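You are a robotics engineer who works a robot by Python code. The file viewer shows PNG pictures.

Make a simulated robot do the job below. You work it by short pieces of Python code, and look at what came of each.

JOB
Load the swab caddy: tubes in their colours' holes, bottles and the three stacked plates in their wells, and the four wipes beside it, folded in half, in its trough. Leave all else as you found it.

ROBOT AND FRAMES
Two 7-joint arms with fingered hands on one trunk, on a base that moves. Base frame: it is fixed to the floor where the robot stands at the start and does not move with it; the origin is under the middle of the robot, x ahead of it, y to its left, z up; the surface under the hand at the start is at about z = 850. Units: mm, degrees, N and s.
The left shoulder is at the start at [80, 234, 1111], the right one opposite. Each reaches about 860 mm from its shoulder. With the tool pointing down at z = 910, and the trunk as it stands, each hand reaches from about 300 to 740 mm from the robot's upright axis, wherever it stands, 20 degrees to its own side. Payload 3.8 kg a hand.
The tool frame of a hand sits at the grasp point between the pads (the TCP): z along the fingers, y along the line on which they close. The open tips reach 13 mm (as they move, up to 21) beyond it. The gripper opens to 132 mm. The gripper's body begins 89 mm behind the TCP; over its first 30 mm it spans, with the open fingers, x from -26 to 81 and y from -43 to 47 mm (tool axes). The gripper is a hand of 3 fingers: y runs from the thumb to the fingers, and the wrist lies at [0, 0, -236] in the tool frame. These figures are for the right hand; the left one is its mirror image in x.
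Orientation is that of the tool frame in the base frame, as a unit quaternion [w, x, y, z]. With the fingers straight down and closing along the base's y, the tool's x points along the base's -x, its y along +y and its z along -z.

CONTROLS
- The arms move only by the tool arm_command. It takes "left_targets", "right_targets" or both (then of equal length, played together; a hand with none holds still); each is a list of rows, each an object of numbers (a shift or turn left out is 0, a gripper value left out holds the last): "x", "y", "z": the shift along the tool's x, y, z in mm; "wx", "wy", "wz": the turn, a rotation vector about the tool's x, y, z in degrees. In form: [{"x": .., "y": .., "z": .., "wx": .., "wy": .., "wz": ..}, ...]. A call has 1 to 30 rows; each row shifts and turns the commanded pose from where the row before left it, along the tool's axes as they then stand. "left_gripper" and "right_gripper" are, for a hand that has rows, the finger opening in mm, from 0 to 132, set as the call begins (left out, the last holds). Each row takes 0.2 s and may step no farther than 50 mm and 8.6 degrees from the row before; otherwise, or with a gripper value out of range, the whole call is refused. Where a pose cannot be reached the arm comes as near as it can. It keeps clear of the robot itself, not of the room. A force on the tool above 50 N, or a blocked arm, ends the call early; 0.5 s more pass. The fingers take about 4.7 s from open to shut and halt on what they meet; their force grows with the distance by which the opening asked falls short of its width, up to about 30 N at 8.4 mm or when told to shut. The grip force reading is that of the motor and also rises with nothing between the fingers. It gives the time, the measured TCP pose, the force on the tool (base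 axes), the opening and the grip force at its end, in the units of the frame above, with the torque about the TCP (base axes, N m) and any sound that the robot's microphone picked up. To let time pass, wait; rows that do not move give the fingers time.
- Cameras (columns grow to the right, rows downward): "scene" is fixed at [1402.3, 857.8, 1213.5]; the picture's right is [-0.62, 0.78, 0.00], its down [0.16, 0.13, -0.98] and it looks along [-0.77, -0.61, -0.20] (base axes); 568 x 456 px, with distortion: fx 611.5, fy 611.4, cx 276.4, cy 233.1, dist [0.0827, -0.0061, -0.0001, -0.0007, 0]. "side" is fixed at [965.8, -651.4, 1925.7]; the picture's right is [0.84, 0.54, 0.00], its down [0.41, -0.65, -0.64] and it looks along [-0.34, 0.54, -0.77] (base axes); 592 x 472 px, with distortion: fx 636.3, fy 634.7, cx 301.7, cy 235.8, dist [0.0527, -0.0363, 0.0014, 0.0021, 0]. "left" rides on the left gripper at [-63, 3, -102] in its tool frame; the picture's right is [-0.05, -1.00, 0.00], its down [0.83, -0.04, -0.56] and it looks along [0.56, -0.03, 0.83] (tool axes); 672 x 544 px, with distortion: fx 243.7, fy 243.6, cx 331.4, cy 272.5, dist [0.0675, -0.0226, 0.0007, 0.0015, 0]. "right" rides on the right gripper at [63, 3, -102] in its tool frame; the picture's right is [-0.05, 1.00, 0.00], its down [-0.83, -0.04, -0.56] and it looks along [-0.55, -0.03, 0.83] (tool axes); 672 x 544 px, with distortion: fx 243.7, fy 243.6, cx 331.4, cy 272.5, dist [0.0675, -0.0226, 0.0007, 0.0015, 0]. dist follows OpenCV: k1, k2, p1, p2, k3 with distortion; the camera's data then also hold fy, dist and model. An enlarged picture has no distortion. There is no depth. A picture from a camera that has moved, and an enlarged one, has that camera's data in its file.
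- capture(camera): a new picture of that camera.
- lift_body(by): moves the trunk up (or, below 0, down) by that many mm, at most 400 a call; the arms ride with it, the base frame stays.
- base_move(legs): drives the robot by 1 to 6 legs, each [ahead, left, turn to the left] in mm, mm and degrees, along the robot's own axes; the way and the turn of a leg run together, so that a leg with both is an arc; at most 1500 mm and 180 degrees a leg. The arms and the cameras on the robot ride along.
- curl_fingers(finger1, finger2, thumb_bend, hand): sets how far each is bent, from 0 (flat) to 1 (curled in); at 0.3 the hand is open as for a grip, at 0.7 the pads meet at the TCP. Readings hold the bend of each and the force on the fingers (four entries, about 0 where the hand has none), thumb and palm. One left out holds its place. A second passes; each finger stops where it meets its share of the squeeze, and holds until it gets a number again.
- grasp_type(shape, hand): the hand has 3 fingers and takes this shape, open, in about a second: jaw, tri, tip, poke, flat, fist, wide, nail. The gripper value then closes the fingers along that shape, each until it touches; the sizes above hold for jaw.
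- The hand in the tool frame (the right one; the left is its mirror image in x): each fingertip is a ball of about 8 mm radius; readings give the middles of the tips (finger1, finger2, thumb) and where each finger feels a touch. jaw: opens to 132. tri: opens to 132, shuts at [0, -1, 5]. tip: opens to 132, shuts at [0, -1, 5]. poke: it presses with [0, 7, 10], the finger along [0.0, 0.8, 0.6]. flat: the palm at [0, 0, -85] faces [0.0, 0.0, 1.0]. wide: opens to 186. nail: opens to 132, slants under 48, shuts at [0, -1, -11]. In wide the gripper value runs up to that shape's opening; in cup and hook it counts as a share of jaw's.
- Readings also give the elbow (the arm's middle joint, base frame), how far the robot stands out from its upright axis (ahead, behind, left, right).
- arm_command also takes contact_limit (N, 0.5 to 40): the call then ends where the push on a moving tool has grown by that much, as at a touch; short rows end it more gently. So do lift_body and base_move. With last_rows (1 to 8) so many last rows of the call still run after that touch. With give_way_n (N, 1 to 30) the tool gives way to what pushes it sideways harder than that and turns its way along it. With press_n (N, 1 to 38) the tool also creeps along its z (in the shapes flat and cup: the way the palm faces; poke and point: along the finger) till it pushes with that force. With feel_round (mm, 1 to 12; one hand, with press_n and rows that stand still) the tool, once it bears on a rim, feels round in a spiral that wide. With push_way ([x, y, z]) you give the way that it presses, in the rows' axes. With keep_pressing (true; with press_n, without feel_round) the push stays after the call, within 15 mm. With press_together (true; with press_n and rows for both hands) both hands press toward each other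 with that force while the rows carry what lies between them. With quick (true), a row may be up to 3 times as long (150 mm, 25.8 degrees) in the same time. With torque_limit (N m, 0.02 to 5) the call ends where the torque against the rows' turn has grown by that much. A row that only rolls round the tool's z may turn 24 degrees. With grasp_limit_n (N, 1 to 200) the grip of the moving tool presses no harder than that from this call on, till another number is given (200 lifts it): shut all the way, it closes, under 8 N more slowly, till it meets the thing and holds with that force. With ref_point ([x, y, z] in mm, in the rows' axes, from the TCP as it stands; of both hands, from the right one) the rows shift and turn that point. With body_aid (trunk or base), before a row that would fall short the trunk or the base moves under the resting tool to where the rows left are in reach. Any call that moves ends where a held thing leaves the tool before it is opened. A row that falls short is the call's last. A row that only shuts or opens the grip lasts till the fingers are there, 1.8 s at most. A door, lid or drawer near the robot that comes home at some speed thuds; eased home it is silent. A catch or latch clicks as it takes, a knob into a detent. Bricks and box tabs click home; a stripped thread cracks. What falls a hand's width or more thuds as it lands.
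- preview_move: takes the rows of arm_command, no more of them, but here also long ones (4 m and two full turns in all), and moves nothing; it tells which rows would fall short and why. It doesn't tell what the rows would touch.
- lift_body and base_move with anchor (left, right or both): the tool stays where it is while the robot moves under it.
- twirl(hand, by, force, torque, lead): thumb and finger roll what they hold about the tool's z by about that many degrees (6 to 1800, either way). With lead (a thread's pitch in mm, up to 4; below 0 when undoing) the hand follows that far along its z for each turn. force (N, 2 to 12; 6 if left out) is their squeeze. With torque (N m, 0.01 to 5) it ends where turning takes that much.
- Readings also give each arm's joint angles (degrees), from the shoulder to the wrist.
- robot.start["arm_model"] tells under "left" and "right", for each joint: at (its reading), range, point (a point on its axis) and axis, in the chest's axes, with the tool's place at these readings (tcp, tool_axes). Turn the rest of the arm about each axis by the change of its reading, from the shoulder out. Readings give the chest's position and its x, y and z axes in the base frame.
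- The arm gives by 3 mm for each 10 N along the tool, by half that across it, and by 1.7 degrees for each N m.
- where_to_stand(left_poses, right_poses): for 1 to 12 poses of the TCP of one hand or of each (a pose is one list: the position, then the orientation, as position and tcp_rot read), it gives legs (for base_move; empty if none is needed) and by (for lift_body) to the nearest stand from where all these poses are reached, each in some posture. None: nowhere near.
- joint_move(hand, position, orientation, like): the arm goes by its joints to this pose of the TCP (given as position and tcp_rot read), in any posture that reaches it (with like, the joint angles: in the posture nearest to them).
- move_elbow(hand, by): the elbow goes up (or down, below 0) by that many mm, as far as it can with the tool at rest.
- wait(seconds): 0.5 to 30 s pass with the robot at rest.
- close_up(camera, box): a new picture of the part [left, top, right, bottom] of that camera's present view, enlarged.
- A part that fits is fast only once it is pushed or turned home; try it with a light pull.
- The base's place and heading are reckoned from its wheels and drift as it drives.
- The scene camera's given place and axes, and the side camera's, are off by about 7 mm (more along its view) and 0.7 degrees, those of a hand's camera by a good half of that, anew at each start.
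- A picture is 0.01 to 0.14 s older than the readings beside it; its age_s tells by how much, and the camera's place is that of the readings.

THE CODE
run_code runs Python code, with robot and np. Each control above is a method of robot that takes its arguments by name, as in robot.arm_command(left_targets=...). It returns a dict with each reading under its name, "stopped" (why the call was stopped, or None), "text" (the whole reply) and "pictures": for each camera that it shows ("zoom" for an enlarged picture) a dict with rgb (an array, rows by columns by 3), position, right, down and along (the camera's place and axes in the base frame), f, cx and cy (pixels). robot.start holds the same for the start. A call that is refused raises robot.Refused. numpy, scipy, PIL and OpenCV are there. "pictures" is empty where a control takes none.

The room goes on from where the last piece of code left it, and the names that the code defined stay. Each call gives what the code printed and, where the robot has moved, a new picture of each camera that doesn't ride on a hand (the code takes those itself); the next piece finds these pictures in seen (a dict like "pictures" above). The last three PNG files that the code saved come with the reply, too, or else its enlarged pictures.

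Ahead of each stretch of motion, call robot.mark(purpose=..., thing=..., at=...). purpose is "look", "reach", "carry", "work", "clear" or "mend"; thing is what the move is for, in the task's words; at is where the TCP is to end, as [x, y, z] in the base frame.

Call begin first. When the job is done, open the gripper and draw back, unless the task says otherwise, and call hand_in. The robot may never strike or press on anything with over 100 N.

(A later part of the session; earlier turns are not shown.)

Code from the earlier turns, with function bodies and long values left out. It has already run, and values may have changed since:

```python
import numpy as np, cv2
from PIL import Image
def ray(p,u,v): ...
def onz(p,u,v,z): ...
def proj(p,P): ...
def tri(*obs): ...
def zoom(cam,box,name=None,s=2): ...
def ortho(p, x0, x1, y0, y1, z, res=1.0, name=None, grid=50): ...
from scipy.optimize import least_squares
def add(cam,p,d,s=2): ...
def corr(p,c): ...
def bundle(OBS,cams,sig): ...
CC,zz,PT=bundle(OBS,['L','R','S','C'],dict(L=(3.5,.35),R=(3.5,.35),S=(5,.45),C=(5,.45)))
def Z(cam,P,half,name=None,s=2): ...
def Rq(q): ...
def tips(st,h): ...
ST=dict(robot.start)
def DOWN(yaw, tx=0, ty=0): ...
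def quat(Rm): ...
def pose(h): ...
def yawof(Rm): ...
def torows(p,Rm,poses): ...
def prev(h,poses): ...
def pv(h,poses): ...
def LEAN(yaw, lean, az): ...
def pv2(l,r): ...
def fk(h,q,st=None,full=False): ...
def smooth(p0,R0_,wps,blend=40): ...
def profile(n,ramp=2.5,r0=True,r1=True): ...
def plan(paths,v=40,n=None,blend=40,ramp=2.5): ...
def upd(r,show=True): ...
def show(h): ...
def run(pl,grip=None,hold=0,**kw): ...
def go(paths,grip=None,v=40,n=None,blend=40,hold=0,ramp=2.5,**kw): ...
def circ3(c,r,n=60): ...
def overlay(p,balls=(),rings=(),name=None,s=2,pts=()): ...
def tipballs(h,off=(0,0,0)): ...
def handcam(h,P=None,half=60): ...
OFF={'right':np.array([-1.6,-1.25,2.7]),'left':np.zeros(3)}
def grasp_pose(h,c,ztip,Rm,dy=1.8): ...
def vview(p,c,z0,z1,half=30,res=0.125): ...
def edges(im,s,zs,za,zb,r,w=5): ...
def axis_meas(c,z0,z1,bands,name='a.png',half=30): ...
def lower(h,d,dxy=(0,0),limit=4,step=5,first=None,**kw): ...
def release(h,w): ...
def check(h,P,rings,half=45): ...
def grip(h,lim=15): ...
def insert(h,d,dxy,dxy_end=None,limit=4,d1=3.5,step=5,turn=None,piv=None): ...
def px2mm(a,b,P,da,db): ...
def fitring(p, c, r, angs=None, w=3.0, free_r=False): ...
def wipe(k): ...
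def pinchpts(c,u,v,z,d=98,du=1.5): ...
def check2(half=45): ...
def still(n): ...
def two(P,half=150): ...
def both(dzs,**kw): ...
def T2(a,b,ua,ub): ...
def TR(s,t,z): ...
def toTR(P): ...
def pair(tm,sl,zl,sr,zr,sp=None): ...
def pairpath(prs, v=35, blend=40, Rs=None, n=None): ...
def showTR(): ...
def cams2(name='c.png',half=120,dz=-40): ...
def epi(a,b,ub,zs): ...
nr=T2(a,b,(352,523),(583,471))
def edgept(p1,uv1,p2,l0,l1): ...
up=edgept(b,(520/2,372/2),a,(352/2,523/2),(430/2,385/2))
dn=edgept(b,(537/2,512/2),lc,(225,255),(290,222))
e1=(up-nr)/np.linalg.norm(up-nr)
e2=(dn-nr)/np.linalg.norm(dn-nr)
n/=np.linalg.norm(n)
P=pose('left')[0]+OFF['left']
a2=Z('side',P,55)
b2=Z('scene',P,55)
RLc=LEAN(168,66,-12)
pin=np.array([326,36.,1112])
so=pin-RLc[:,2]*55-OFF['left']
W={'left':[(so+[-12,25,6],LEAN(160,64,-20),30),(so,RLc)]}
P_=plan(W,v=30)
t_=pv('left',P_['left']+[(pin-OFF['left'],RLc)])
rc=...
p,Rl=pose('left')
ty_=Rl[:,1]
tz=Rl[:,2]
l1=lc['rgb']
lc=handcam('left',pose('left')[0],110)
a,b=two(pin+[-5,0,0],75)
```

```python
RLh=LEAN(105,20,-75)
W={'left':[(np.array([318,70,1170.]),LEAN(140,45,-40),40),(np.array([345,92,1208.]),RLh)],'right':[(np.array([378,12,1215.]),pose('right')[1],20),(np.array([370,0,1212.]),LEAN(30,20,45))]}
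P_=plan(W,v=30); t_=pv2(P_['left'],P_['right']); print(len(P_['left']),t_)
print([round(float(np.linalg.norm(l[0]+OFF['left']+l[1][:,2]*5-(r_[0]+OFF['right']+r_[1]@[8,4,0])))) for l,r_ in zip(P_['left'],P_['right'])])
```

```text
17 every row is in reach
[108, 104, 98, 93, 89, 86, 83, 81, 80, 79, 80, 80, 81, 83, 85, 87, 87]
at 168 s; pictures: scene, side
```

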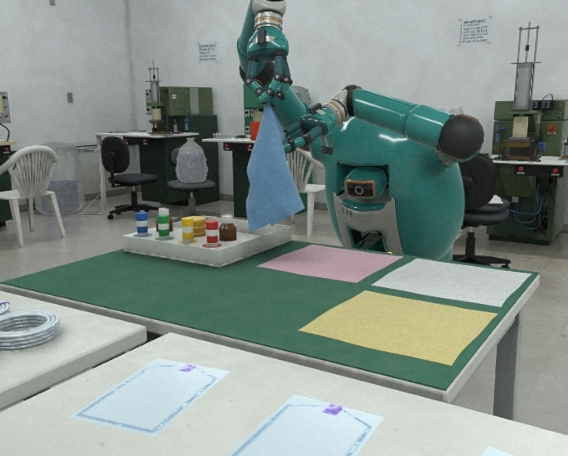

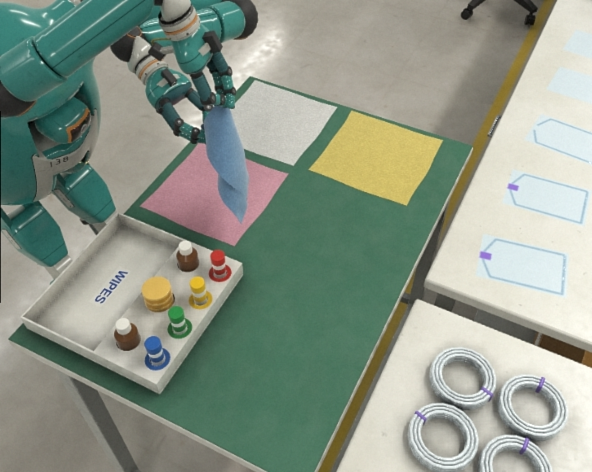

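```python
run(P_)
if ST['left_grasp_force']>15:
    release('right',30)
    p,Rr=pose('right'); Rr2=LEAN(70,45,70)
    go({'right':[(p+[-5,-45,8],LEAN(40,25,50),30),(np.array([310,-110,1100.]),Rr2)]},{'right':30},v=36,hold=4)
a,b=two(np.array([345,70,1040.]),190)
lc=handcam('left',[345,80,1000],130); rc=robot.capture(camera='right')['pictures']['right']; Image.fromarray(np.hstack([lc['rgb'],rc['rgb']])).save('c.png')
```

```text
t: 176.3 | stopped: None t 176.3
left pos [ 344.8   91.3 1208. ] yaw 105.1 zaxis [0.091, -0.328, -0.94] F [0.3, -2.0, -0.7] T [-0.04, 0.05, -0.03] w 0.0 gf 19.8 ff [0.0, 0.1, 0.1, 0.1, 0.0, 0.1] 
   tips [[-11.3, 1.7, 4.9], [12.4, 5.3, 4.3], [0.5, -4.3, 3.8]] q [131.6, 49.9, -55.8, 60.4, -72.7, 107.7, 65.6]
right pos [ 370.5    0.6 1212.7] yaw 31.2 zaxis [0.242, 0.245, -0.939] F [0.5, 2.4, 0.4] T [0.07, 0.09, -0.03] w 0.0 gf 20.3 ff [0.0, 0.0, 0.0, 0.0, 0.0, 0.0] 
   tips [[12.8, 10.5, 3.1], [-12.2, -2.9, 3.9], [0.1, -0.1, 1.2]] q [140.3, 38.4, -67.3, 53.1, -76.4, 99.0, 111.9]
t: 177.8 | stopped: None t 177.8
t: 180.7 | stopped: None t 180.7
right pos [ 309.6 -110.2 1100.6] yaw 69.7 zaxis [0.245, 0.664, -0.707] F [0.8, 0.2, -0.1] T [0.0, 0.11, 0.08] w 29.9 gf 0.0 ff [0.0, 0.0, 0.1, 0.1, 0.0, 0.1] 
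   tips [[11.5, 22.7, 5.7], [-11.4, 23.3, 4.7], [0.3, -25.1, 3.5]] q [101.3, 77.9, -47.6, 104.9, -64.9, 66.5, 74.8]
at 184 s; pictures: scene, side, a.png, b.png, c.png
```

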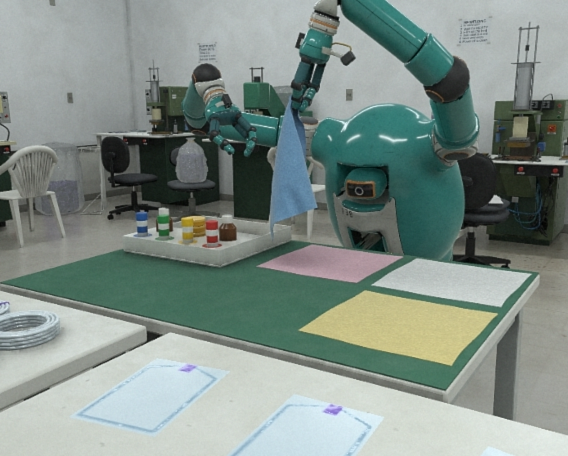

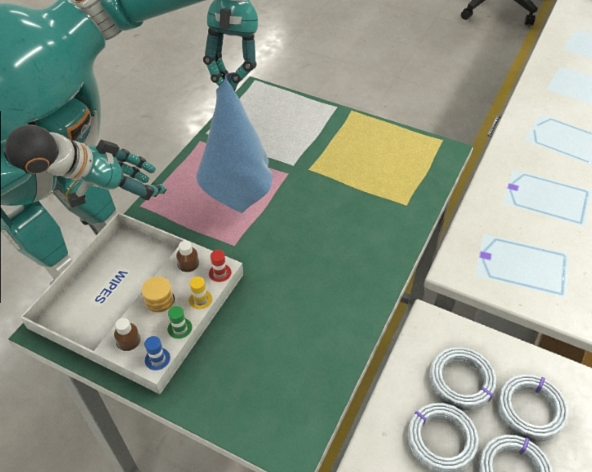

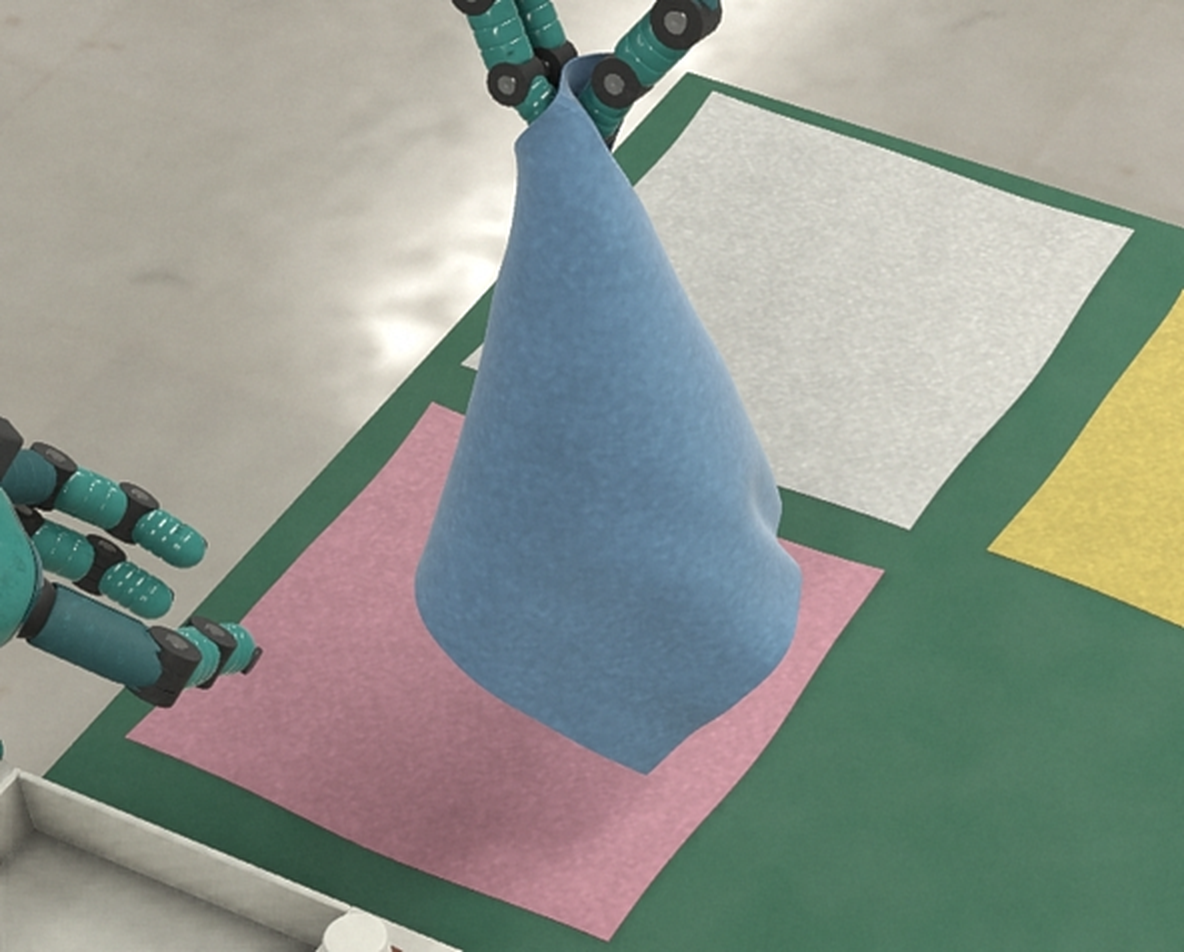

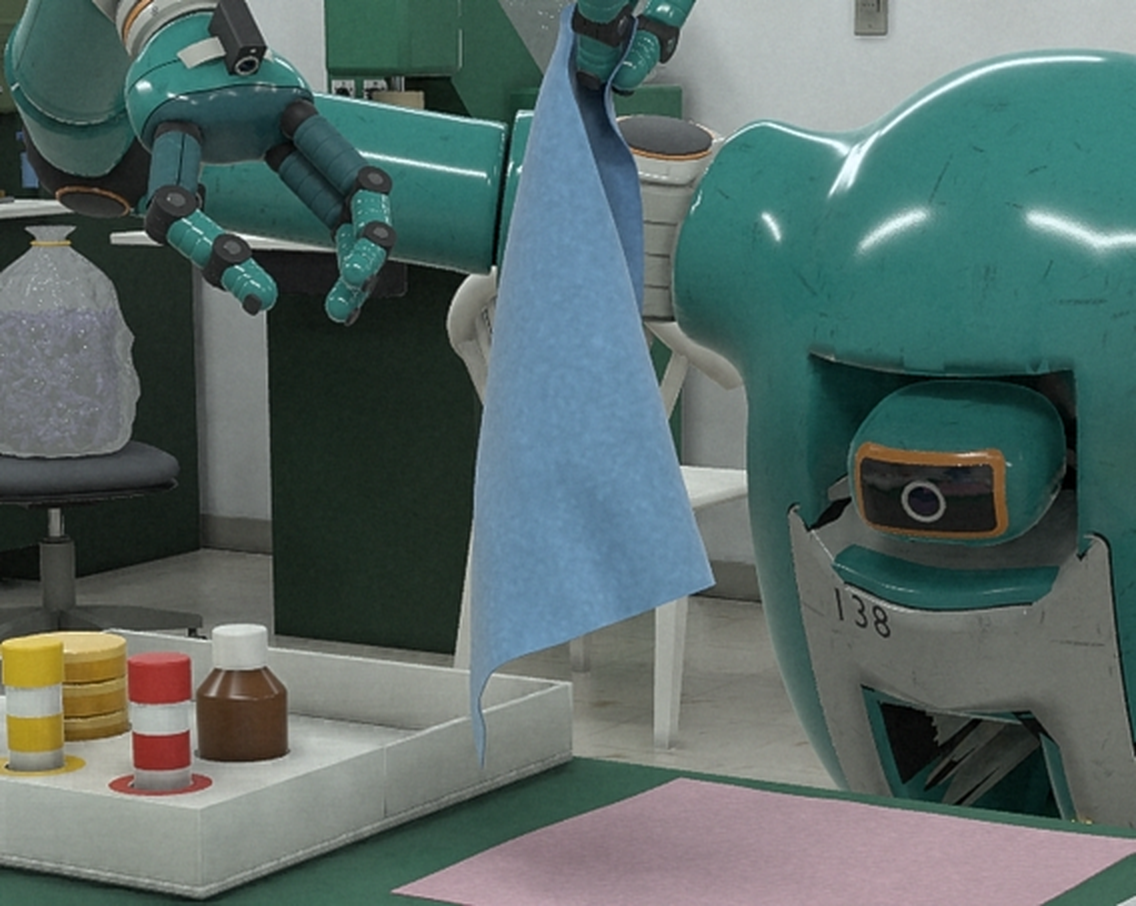

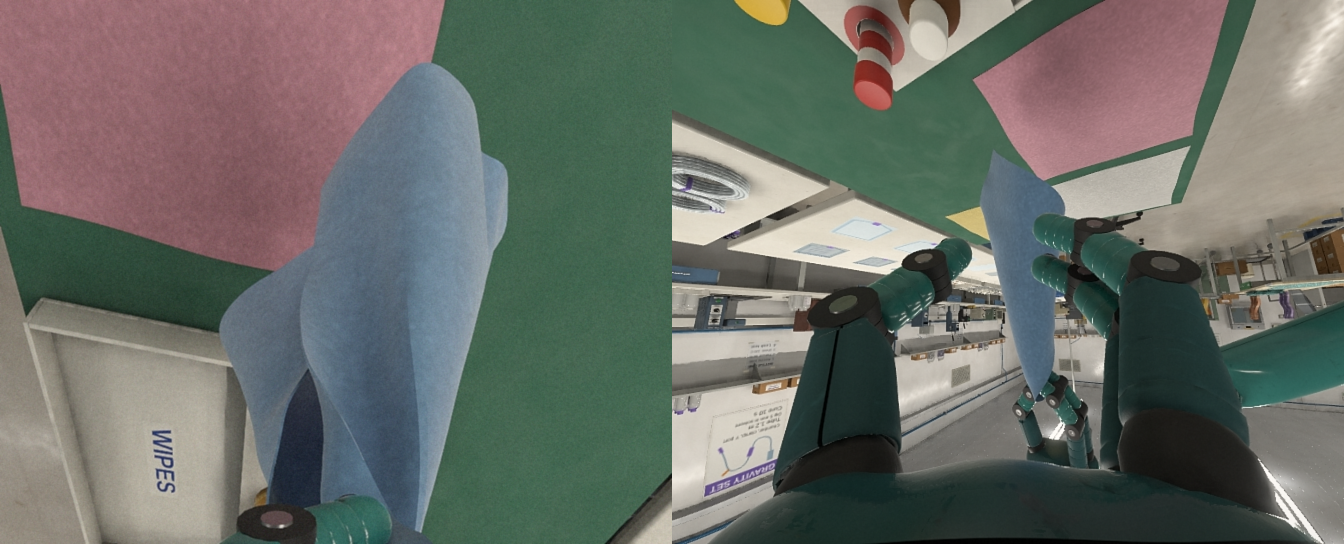

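```python
b=Z('scene',[345,90,1090.],150,'a.png'); b2=Z('scene',[345,90,1190.],55,'b.png')
lc=handcam('left',[345,80,1050],150)
o,d=ray(b,0,0)
b0=Z('scene',[345,70,1040.],190); o,d=ray(b0,714/2,585/2); pts=[o+d*(x-o[0])/d[0] for x in np.arange(280,440,20)]; print(np.array(pts))
overlay(lc,pts=pts,name='c.png');
```

```text
[[ 280.    98.1  979. ]
 [ 300.   111.7  983.2]
 [ 320.   125.3  987.4]
 [ 340.   138.9  991.6]
 [ 360.   152.5  995.8]
 [ 380.   166.1 1000. ]
 [ 400.   179.7 1004.2]
 [ 420.   193.4 1008.4]]
at 184 s; pictures: a.png, b.png, c.png
```

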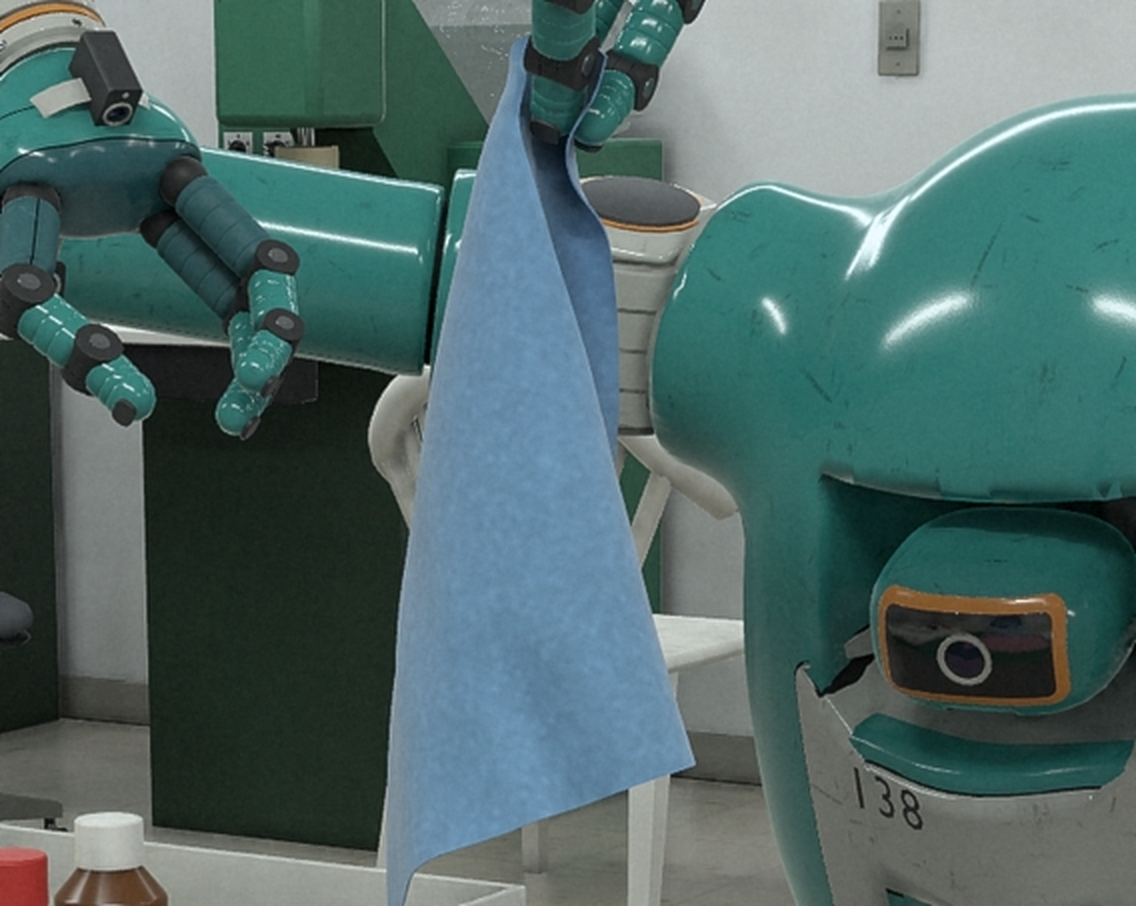

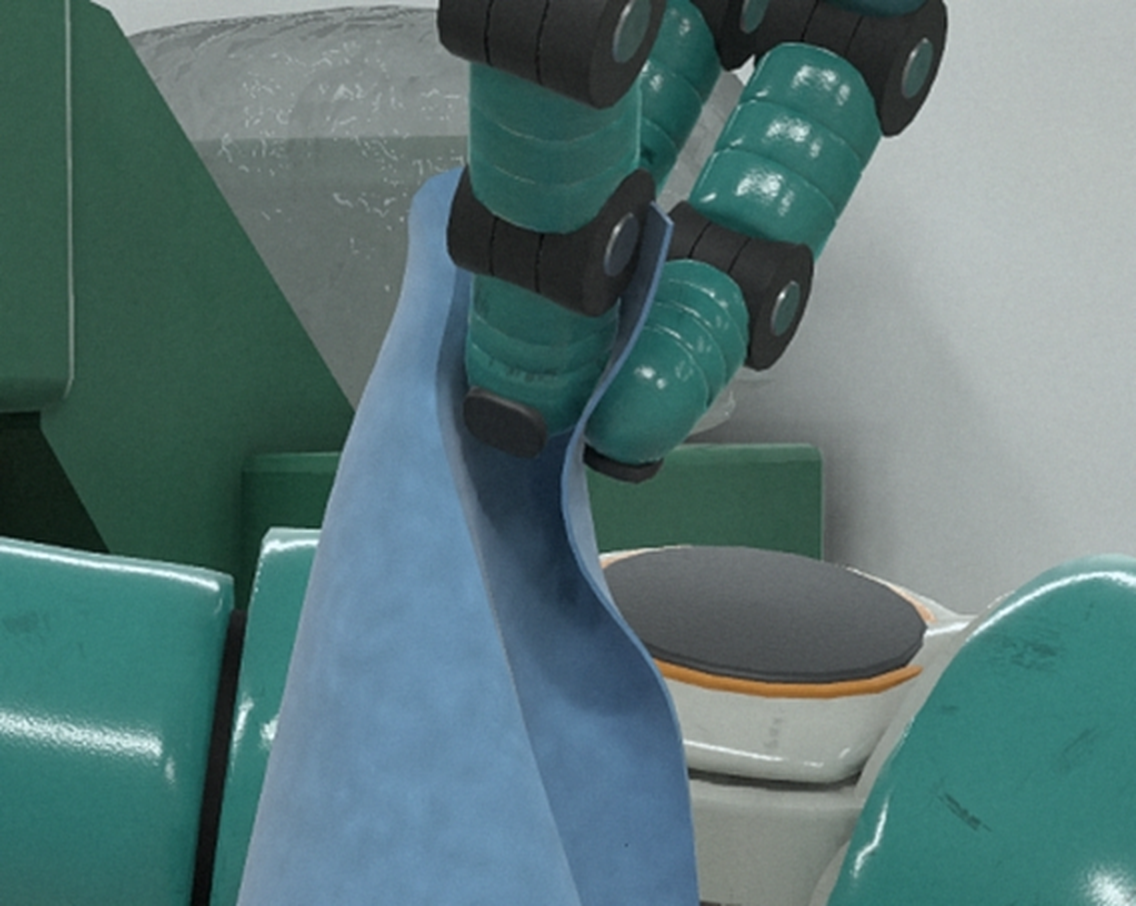

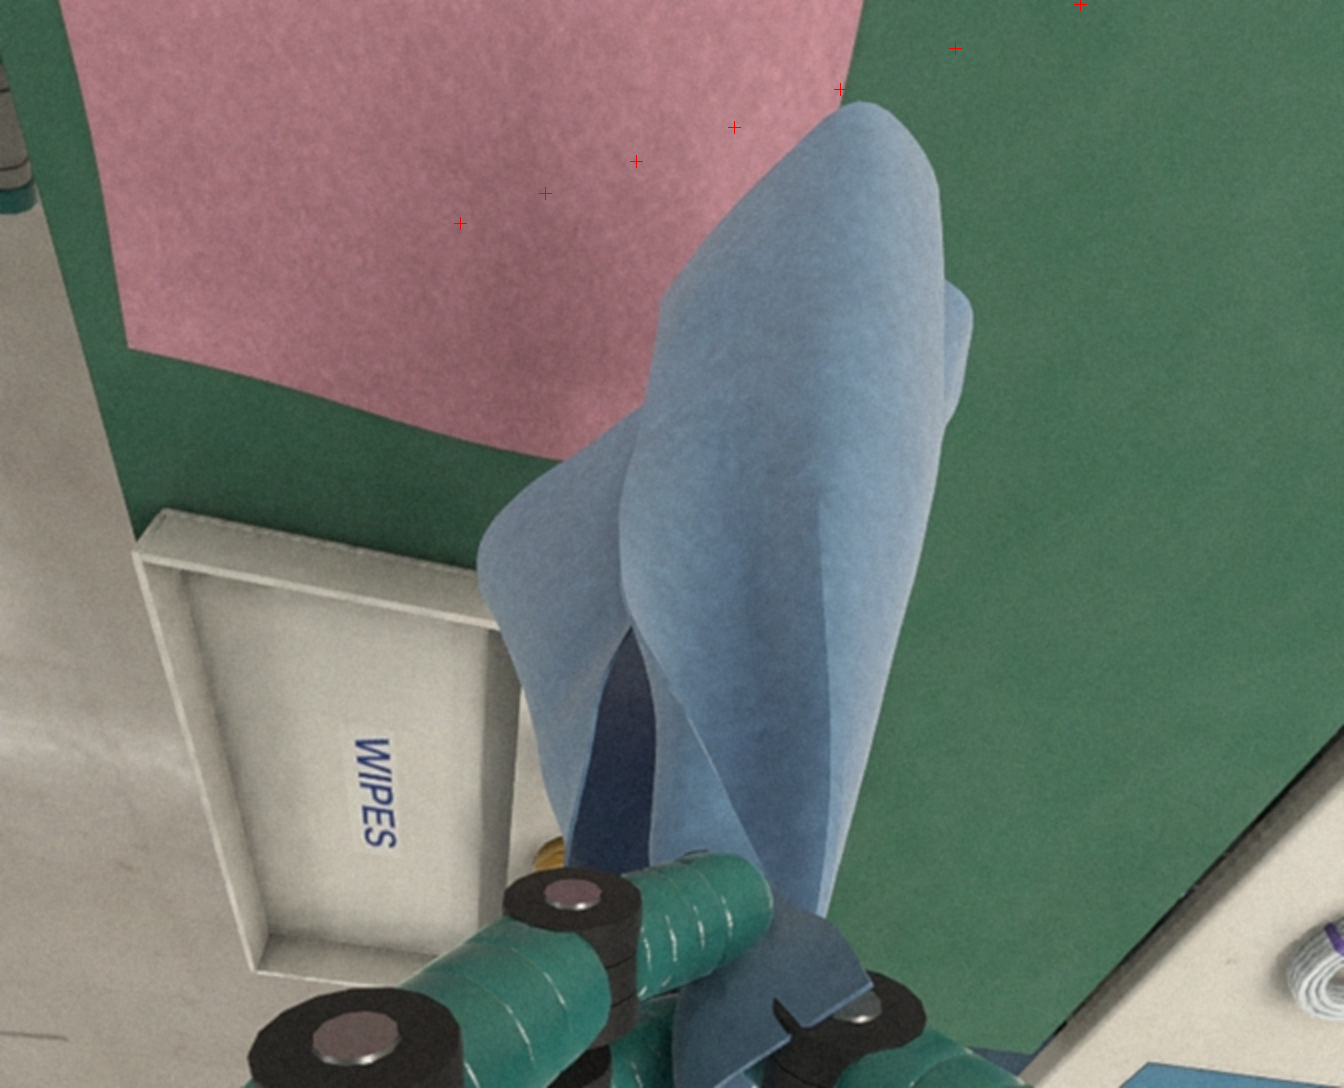

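```python
apex=pose('left')[0]+OFF['left']; 
for uv in((660,305),(645,400),(620,520),(635,630),(480,560),(855,100)):
    o,d=ray(lc,uv[0]/2,uv[1]/2); 
    print(uv,[ (o+d*t).round().tolist() for t in np.arange(100,400,1.) if abs(np.linalg.norm(o+d*t-apex)-228)<0.5][:1],[ (o+d*t).round().tolist() for t in np.arange(100,400,1.) if abs(np.linalg.norm(o+d*t-apex)-150)<0.5][:1])
for az,lean in((45,78),(35,78),(60,78)):
    Rc=LEAN(az,lean,az); so=np.array([325,115,1000.])-Rc[:,2]*95
    P_=plan({'right':[(np.array([250,-40,1050.]),LEAN(55,65,55),50),(so,Rc)]},v=36); print(az,so,pv('right',P_['right']+[(so+Rc[:,2]*95,Rc)]))
```

```text
(660, 305) [[334.0, 97.0, 978.0]] [[330.0, 120.0, 1060.0]]
(645, 400) [[337.0, 74.0, 979.0]] [[332.0, 102.0, 1058.0]]
(620, 520) [[338.0, 40.0, 983.0]] [[333.0, 76.0, 1057.0]]
(635, 630) [[352.0, 10.0, 991.0]] [[344.0, 51.0, 1060.0]]
(480, 560) [[298.0, 19.0, 994.0]] [[303.0, 60.0, 1065.0]]
(855, 100) [[365.0, 151.0, 988.0]] [[351.0, 160.0, 1075.0]]
45 [ 259.3   49.3 1019.8] every row is in reach
35 [ 248.9   61.7 1019.8] every row is in reach
60 [ 278.5   34.5 1019.8] every row is in reach
at 184 s; pictures: scene, side
```

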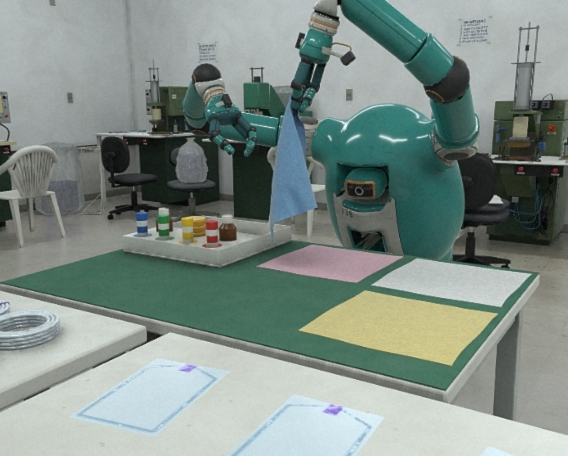

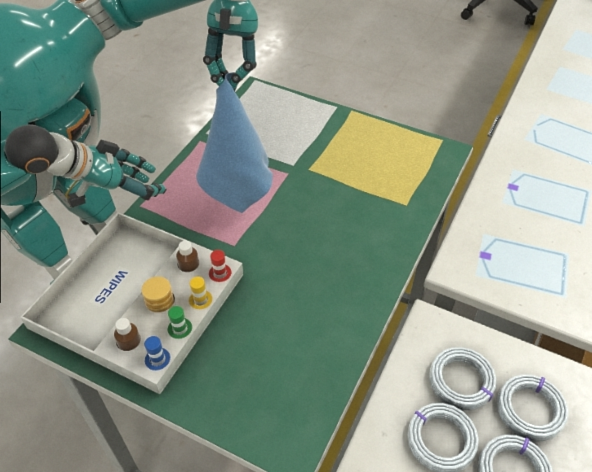

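```python
robot.mark(purpose='mend',thing='blue wipe',at=[340,105,995])
upd(robot.grasp_type(shape='tip',hand='right'))
Rc=LEAN(30,78,30); so=np.array([335,103,995.])-Rc[:,2]*115
P_=plan({'right':[(np.array([235,-50,1060.]),LEAN(50,62,50),50),(so,Rc)]},v=30,n=14); t_=pv('right',P_['right']); print(t_)
if t_.startswith('every'):
    run(P_,{'right':26},hold=1)
    rc=handcam('right',[335,90,1030],140); Image.fromarray(rc['rgb']).resize((1344,1088),Image.LANCZOS).save('a.png')
    lc=handcam('left',[345,80,1050],150); Image.fromarray(lc['rgb']).resize((1344,1088),Image.LANCZOS).save('b.png')
```

```text
t: 184.5 | stopped: None t 184.5
right hand would fall short: row 9, 10, 11, 12, 13, 14 (row 9: joint 4 at its end (1 is at the shoulder); short by 15.0 mm and 4.0 degrees; another posture of the arm reaches the last pose; with body_aid the robot looks for a place from which the rows are in reach)
at 185 s; pictures: scene, side
```

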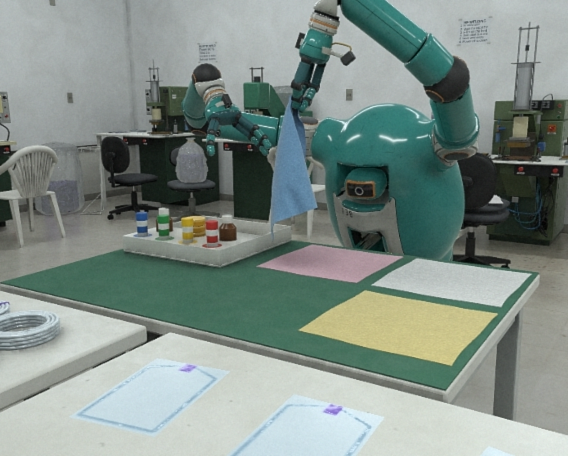

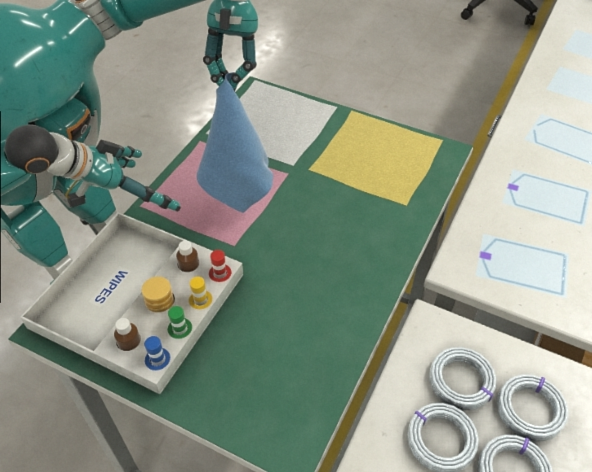

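```python
RLh=LEAN(145,20,-35); Rc=LEAN(50,76,50); so=np.array([392,125,985.])-Rc[:,2]*125
P_=plan({'left':[(np.array([400,115,1200.]),RLh)],'right':[(np.array([300,-40,1055.]),LEAN(58,62,58),50),(so,Rc)]},v=30,n=14); t_=pv2(P_['left'],P_['right']); print(so,t_)
if t_.startswith('every'):
    run(P_,{'right':26},hold=3)
    rc=handcam('right',[385,110,1020],140); Image.fromarray(rc['rgb']).resize((1344,1088),Image.LANCZOS).save('a.png')
    lc=handcam('left',[400,110,1050],150); b=Z('scene',[390,110,1040.],190); a=Z('side',[390,110,1020.],150,'c.png')
    Image.fromarray(np.hstack([lc['rgb'],np.vstack([b['rgb'],np.zeros((544-b['rgb'].shape[0],568,3),np.uint8)])])).save('b.png')
```

```text
[ 314.    32.1 1015.2] every row is in reach
t: 188.5 | stopped: None t 188.5
left pos [ 400.8  115.  1200.9] yaw 144.8 zaxis [0.279, -0.194, -0.94] F [0.3, 0.5, 0.1] T [-0.06, 0.03, -0.05] w 0.0 gf 19.8 ff [0.1, 0.0, 0.0, 0.0, 0.1, 0.0] 
   tips [[-12.2, 2.3, 5.2], [12.0, 3.9, 4.9], [0.3, -2.7, 4.2]] q [135.3, 49.9, -67.0, 57.8, -79.6, 100.1, 97.4]
right pos [ 313.9   31.9 1015.1] yaw 50.0 zaxis [0.624, 0.742, -0.244] F [0.6, 1.0, -0.3] T [0.0, 0.01, -0.03] w 25.1 gf 0.1 ff [0.0, 0.0, 0.1, 0.0, 0.1, 0.0] 
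   tips [[11.9, 19.3, 5.0], [-11.3, 20.4, 4.6], [0.3, -22.1, 4.8]] q [74.4, 55.0, -45.8, 127.7, -150.9, 43.5, 138.1]
at 190 s; pictures: scene, side, a.png, c.png, b.png
```

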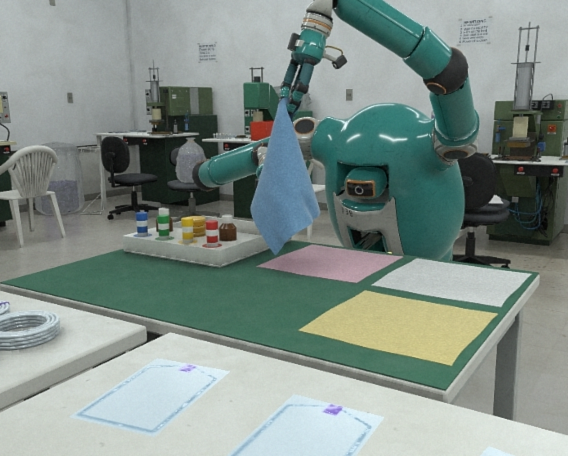

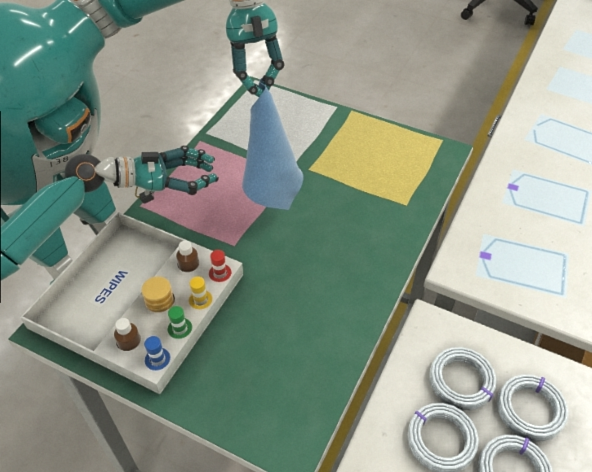

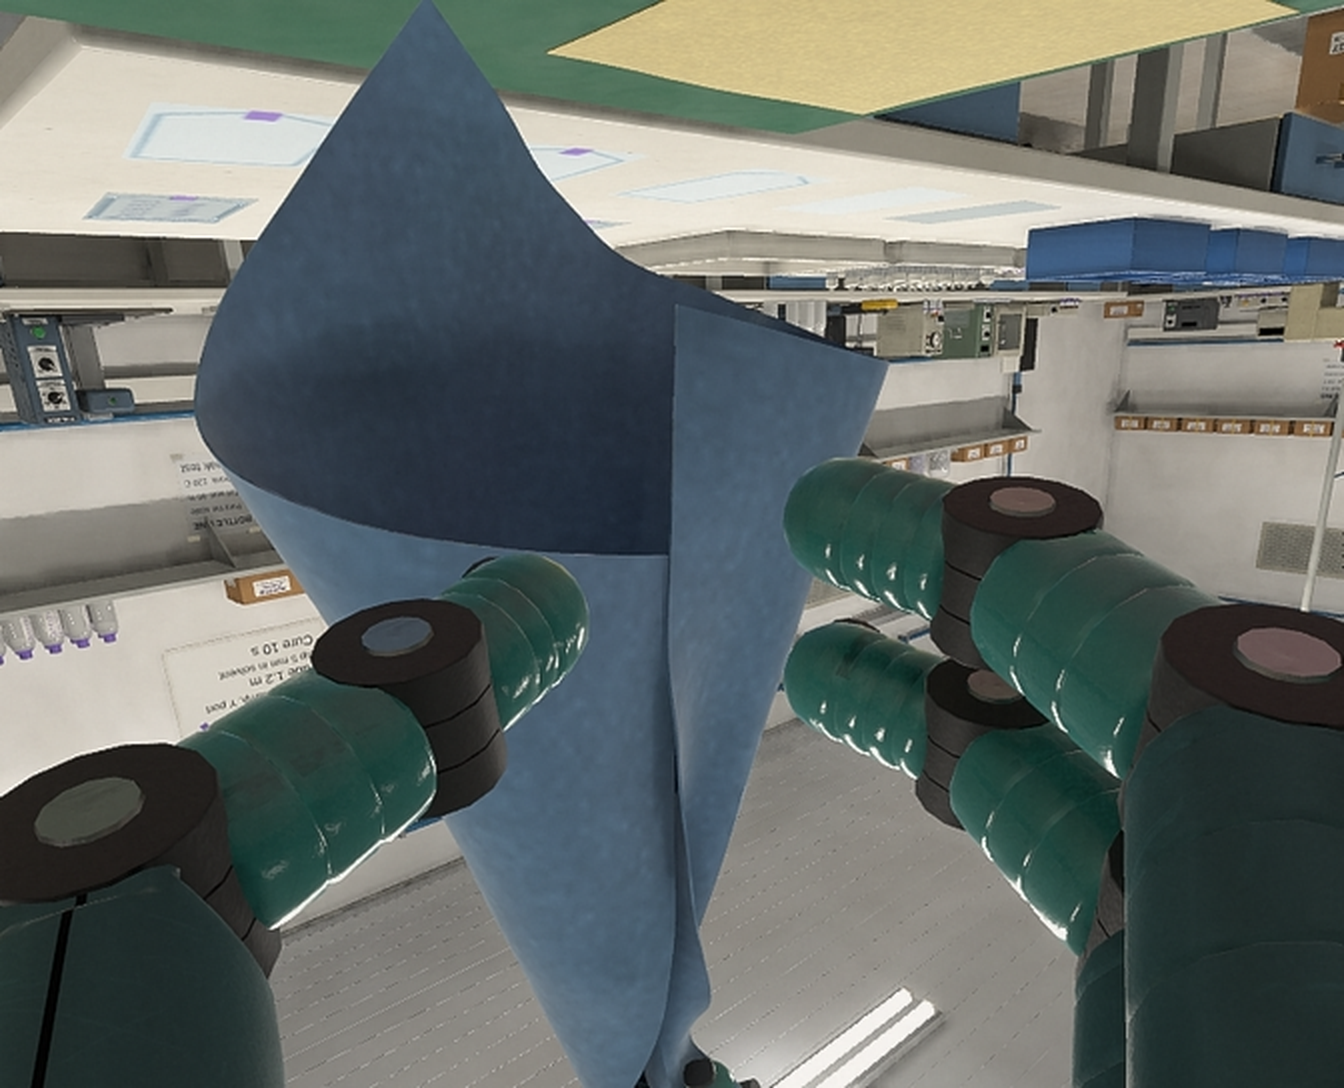

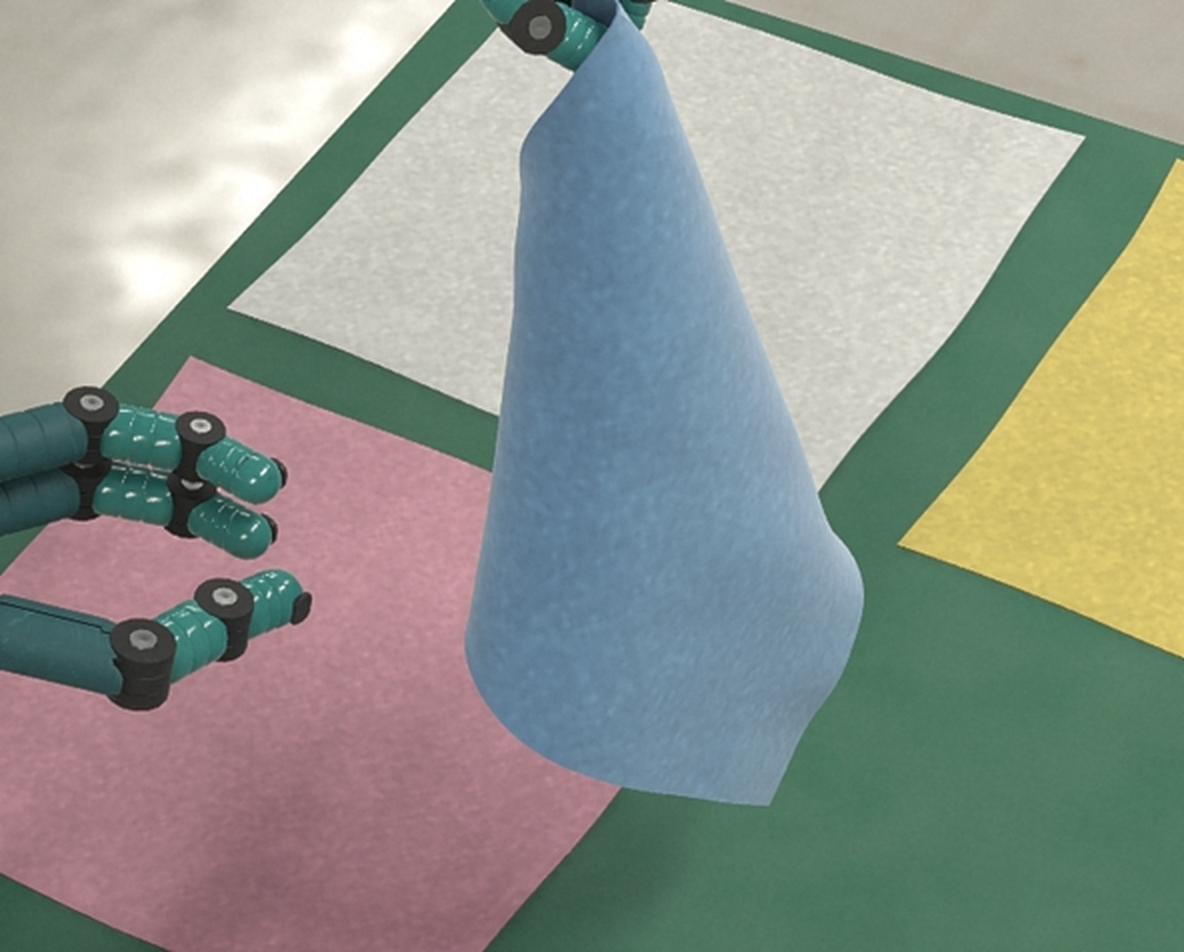

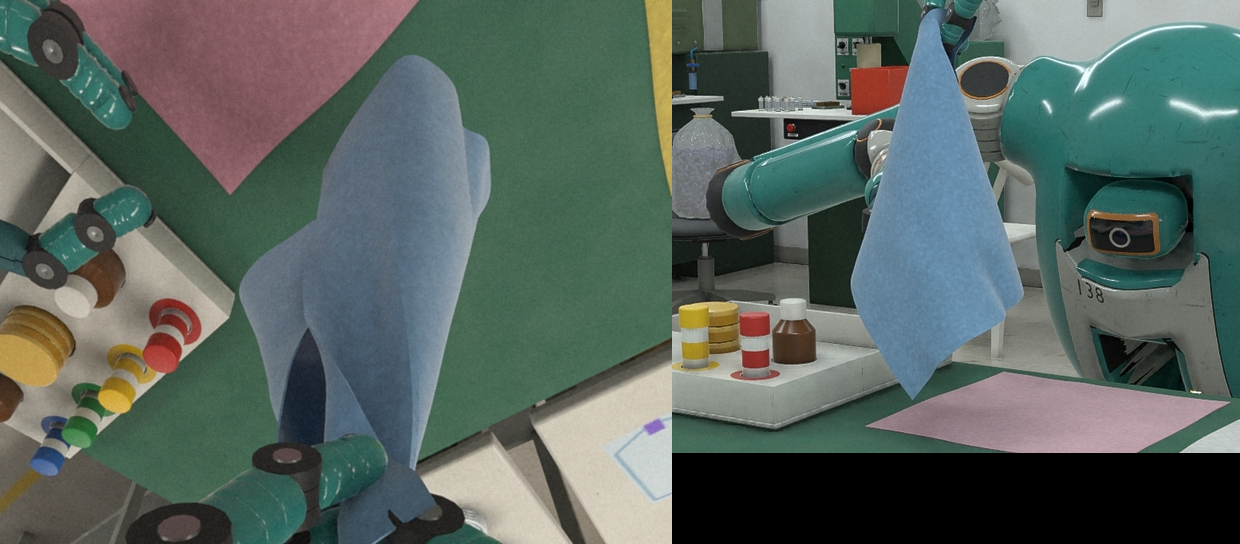

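```python
def sh(p,off): q=dict(p); q['position']=np.array(p['position'])+off; return q
# correct the hand cameras by known table points
def fitcam(p,obs):
    f=lambda c:np.concatenate([np.concatenate([(proj(corr(p,c),P)[0]-uv)/1.0 for P,uv in obs]),c[:3]/4,c[3:]/0.5])
    s=least_squares(f,np.zeros(6)); print('cam corr',np.round(s.x,1),'res',np.abs(s.fun[:-6]).max().round(1)); return corr(p,s.x)
low=T2(a,dict(b),(769,806),((914-672)*2,400*2)); 
rc2=fitcam(rc,[(PT['Ynr'],(547/2,53/2)),(PT['Yfr'],(868/2,113/2)),(low,(429/2,-4/2))] if False else [(low,(429/2,-4/2))])
print(proj(rc,[PT['Ynr'],PT['Yfr'],PT['Yfl'],PT['Ynl']])*2)
lc2=fitcam(lc,[(PT['Pfr'],(230,194)),(PT['cfl'],(234,294))])
print('corner',tri((rc2,338,152.5),(lc2,331,152)),tri((rc2,338,152.5),(lc2,323,175)),tri((rc2,338,152.5),(lc2,317,218)))
print('lobe',tri((rc2,444,181),(lc2,412,56),(b,1023-672,298)))
o,d=ray(rc2,338,152.5); pts=[o+d*t for t in np.arange(150,300,10)]; overlay(lc2,pts=pts,name='a.png'); print(np.array(pts))
```

```text
[453.2 111.2 904.7] [0.6, 0.6]
cam corr [ 0.7  0.6  3.2  0.2 -0.2  0. ] res 0.1
[[1004.1 -120.9]
 [ 522.5   68.9]
 [ 841.7  126.2]
 [1271.9   26. ]]
cam corr [-7.5  6.5 30.9 -0.7 -0.1 -0.7] res 9.3
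corner (array([383.1, 110.6, 975.1]), [1.4, 1.4]) (array([384.9, 104.4, 977. ]), [7.1, 7.1]) (array([391.6,  96.7, 981.6]), [18.2, 18.2])
lobe (array([369.6, 167.5, 986.3]), [5.9, 2.0, 5.1])
[[337.   60.1 977.1]
 [343.6  67.6 976.7]
 [350.2  75.1 976.4]
 [356.8  82.6 976.1]
 [363.4  90.1 975.7]
 [369.9  97.6 975.4]
 [376.5 105.1 975. ]
 [383.1 112.6 974.7]
 [389.7 120.2 974.4]
 [396.3 127.7 974. ]
 [402.9 135.2 973.7]
 [409.5 142.7 973.4]
 [416.1 150.2 973. ]
 [422.7 157.7 972.7]
 [429.3 165.2 972.4]]
at 190 s; pictures: a.png
```

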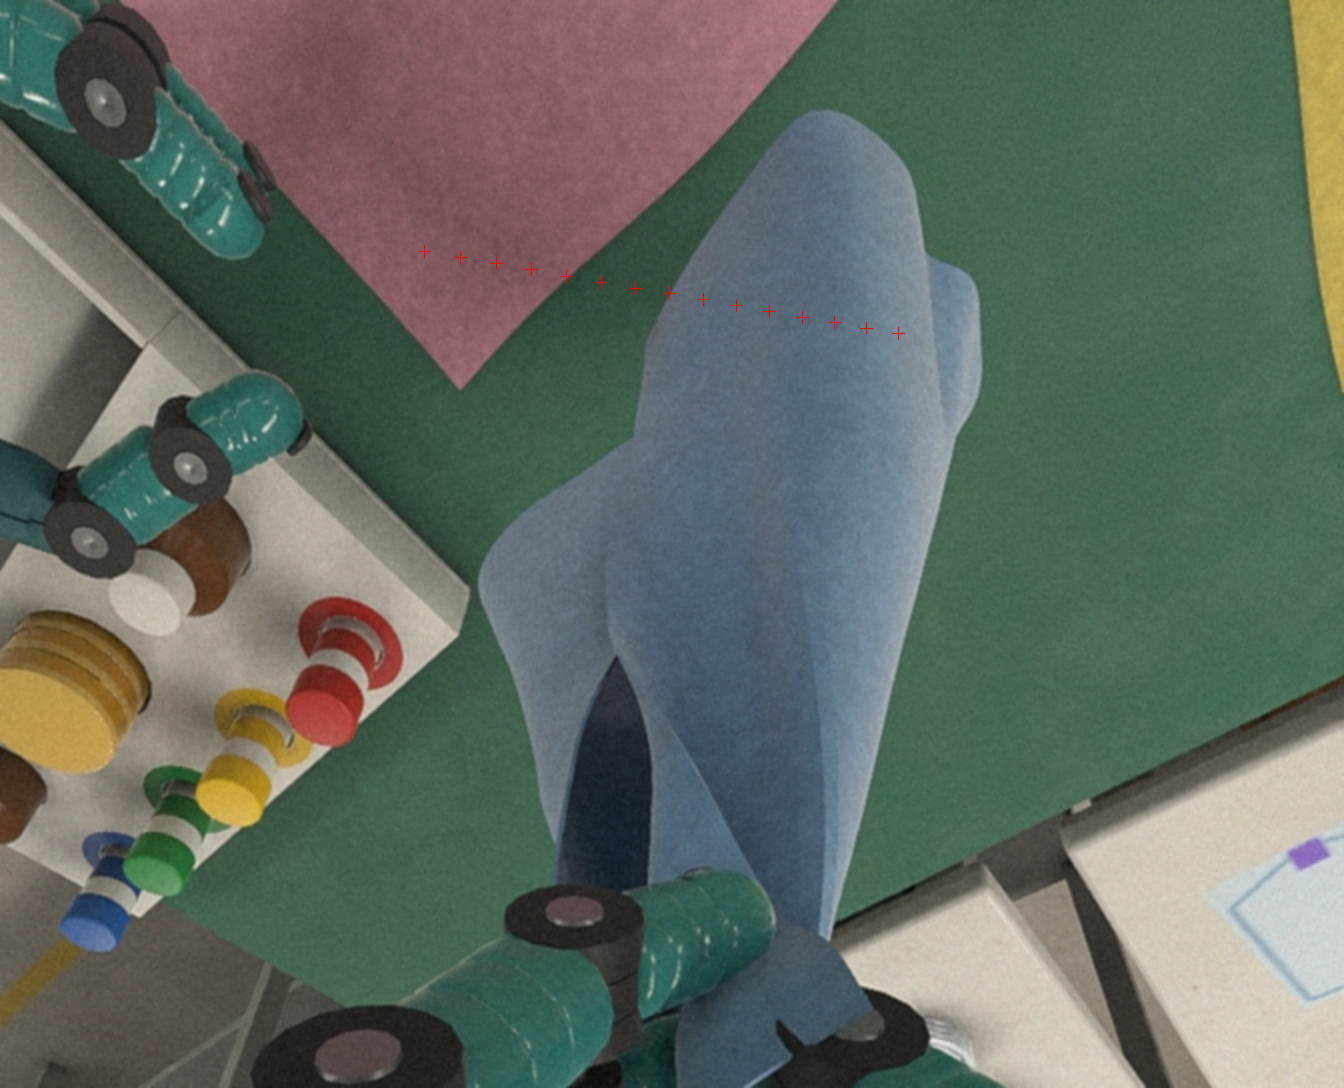

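```python
lc2=fitcam(lc,[(PT['Pfr'],(230,194)),(PT['cfl'],(229,318))])
rc2=fitcam(rc,[(low,(429/2,-4/2)),(PT['Ynr'],(547/2,53/2)),(PT['Yfr'],(868/2,113/2))])
for uv in((331,152),(324,172),(319,205)): print(uv,tri((rc2,338,152.5),(lc2,*uv)))
print('lobe',tri((rc2,444,181),(lc2,412,56),(b,1023-672,298)))
print('edge/E2 crossing',tri((rc2,334,277),(lc2,317,219)),tri((rc2,339,395),(lc2,308,329)))
o,d=ray(rc2,338,152.5); pts=[o+d*t for t in np.arange(150,300,10)]; overlay(lc2,pts=pts,name='a.png');
P=pose('right')[0]+OFF['right']; a2=Z('side',P,55); overlay(a2,tipballs('right',OFF['right']),name='b.png');
```

```text
cam corr [-3.2 -3.9 -1.6 -0.3  0.4 -0.3] res 0.6
cam corr [-352.6  202.7   -1.5  -13.7  -10.7  -34.4] res 110.3
(331, 152) (array([354.7, 187.2, 993.5]), [76.9, 76.9])
(324, 172) (array([357.2, 184.4, 996.7]), [80.9, 80.9])
(319, 205) (array([ 363.5,  181.4, 1001.6]), [86.5, 86.5])
lobe (array([346.1, 225.4, 982.9]), [133.0, 68.9, 65.3])
edge/E2 crossing (array([ 340.4,  203.4, 1110.8]), [83.3, 83.3]) (array([ 310.7,  236.1, 1236.2]), [83.0, 83.0])
at 190 s; pictures: a.png, b.png
```

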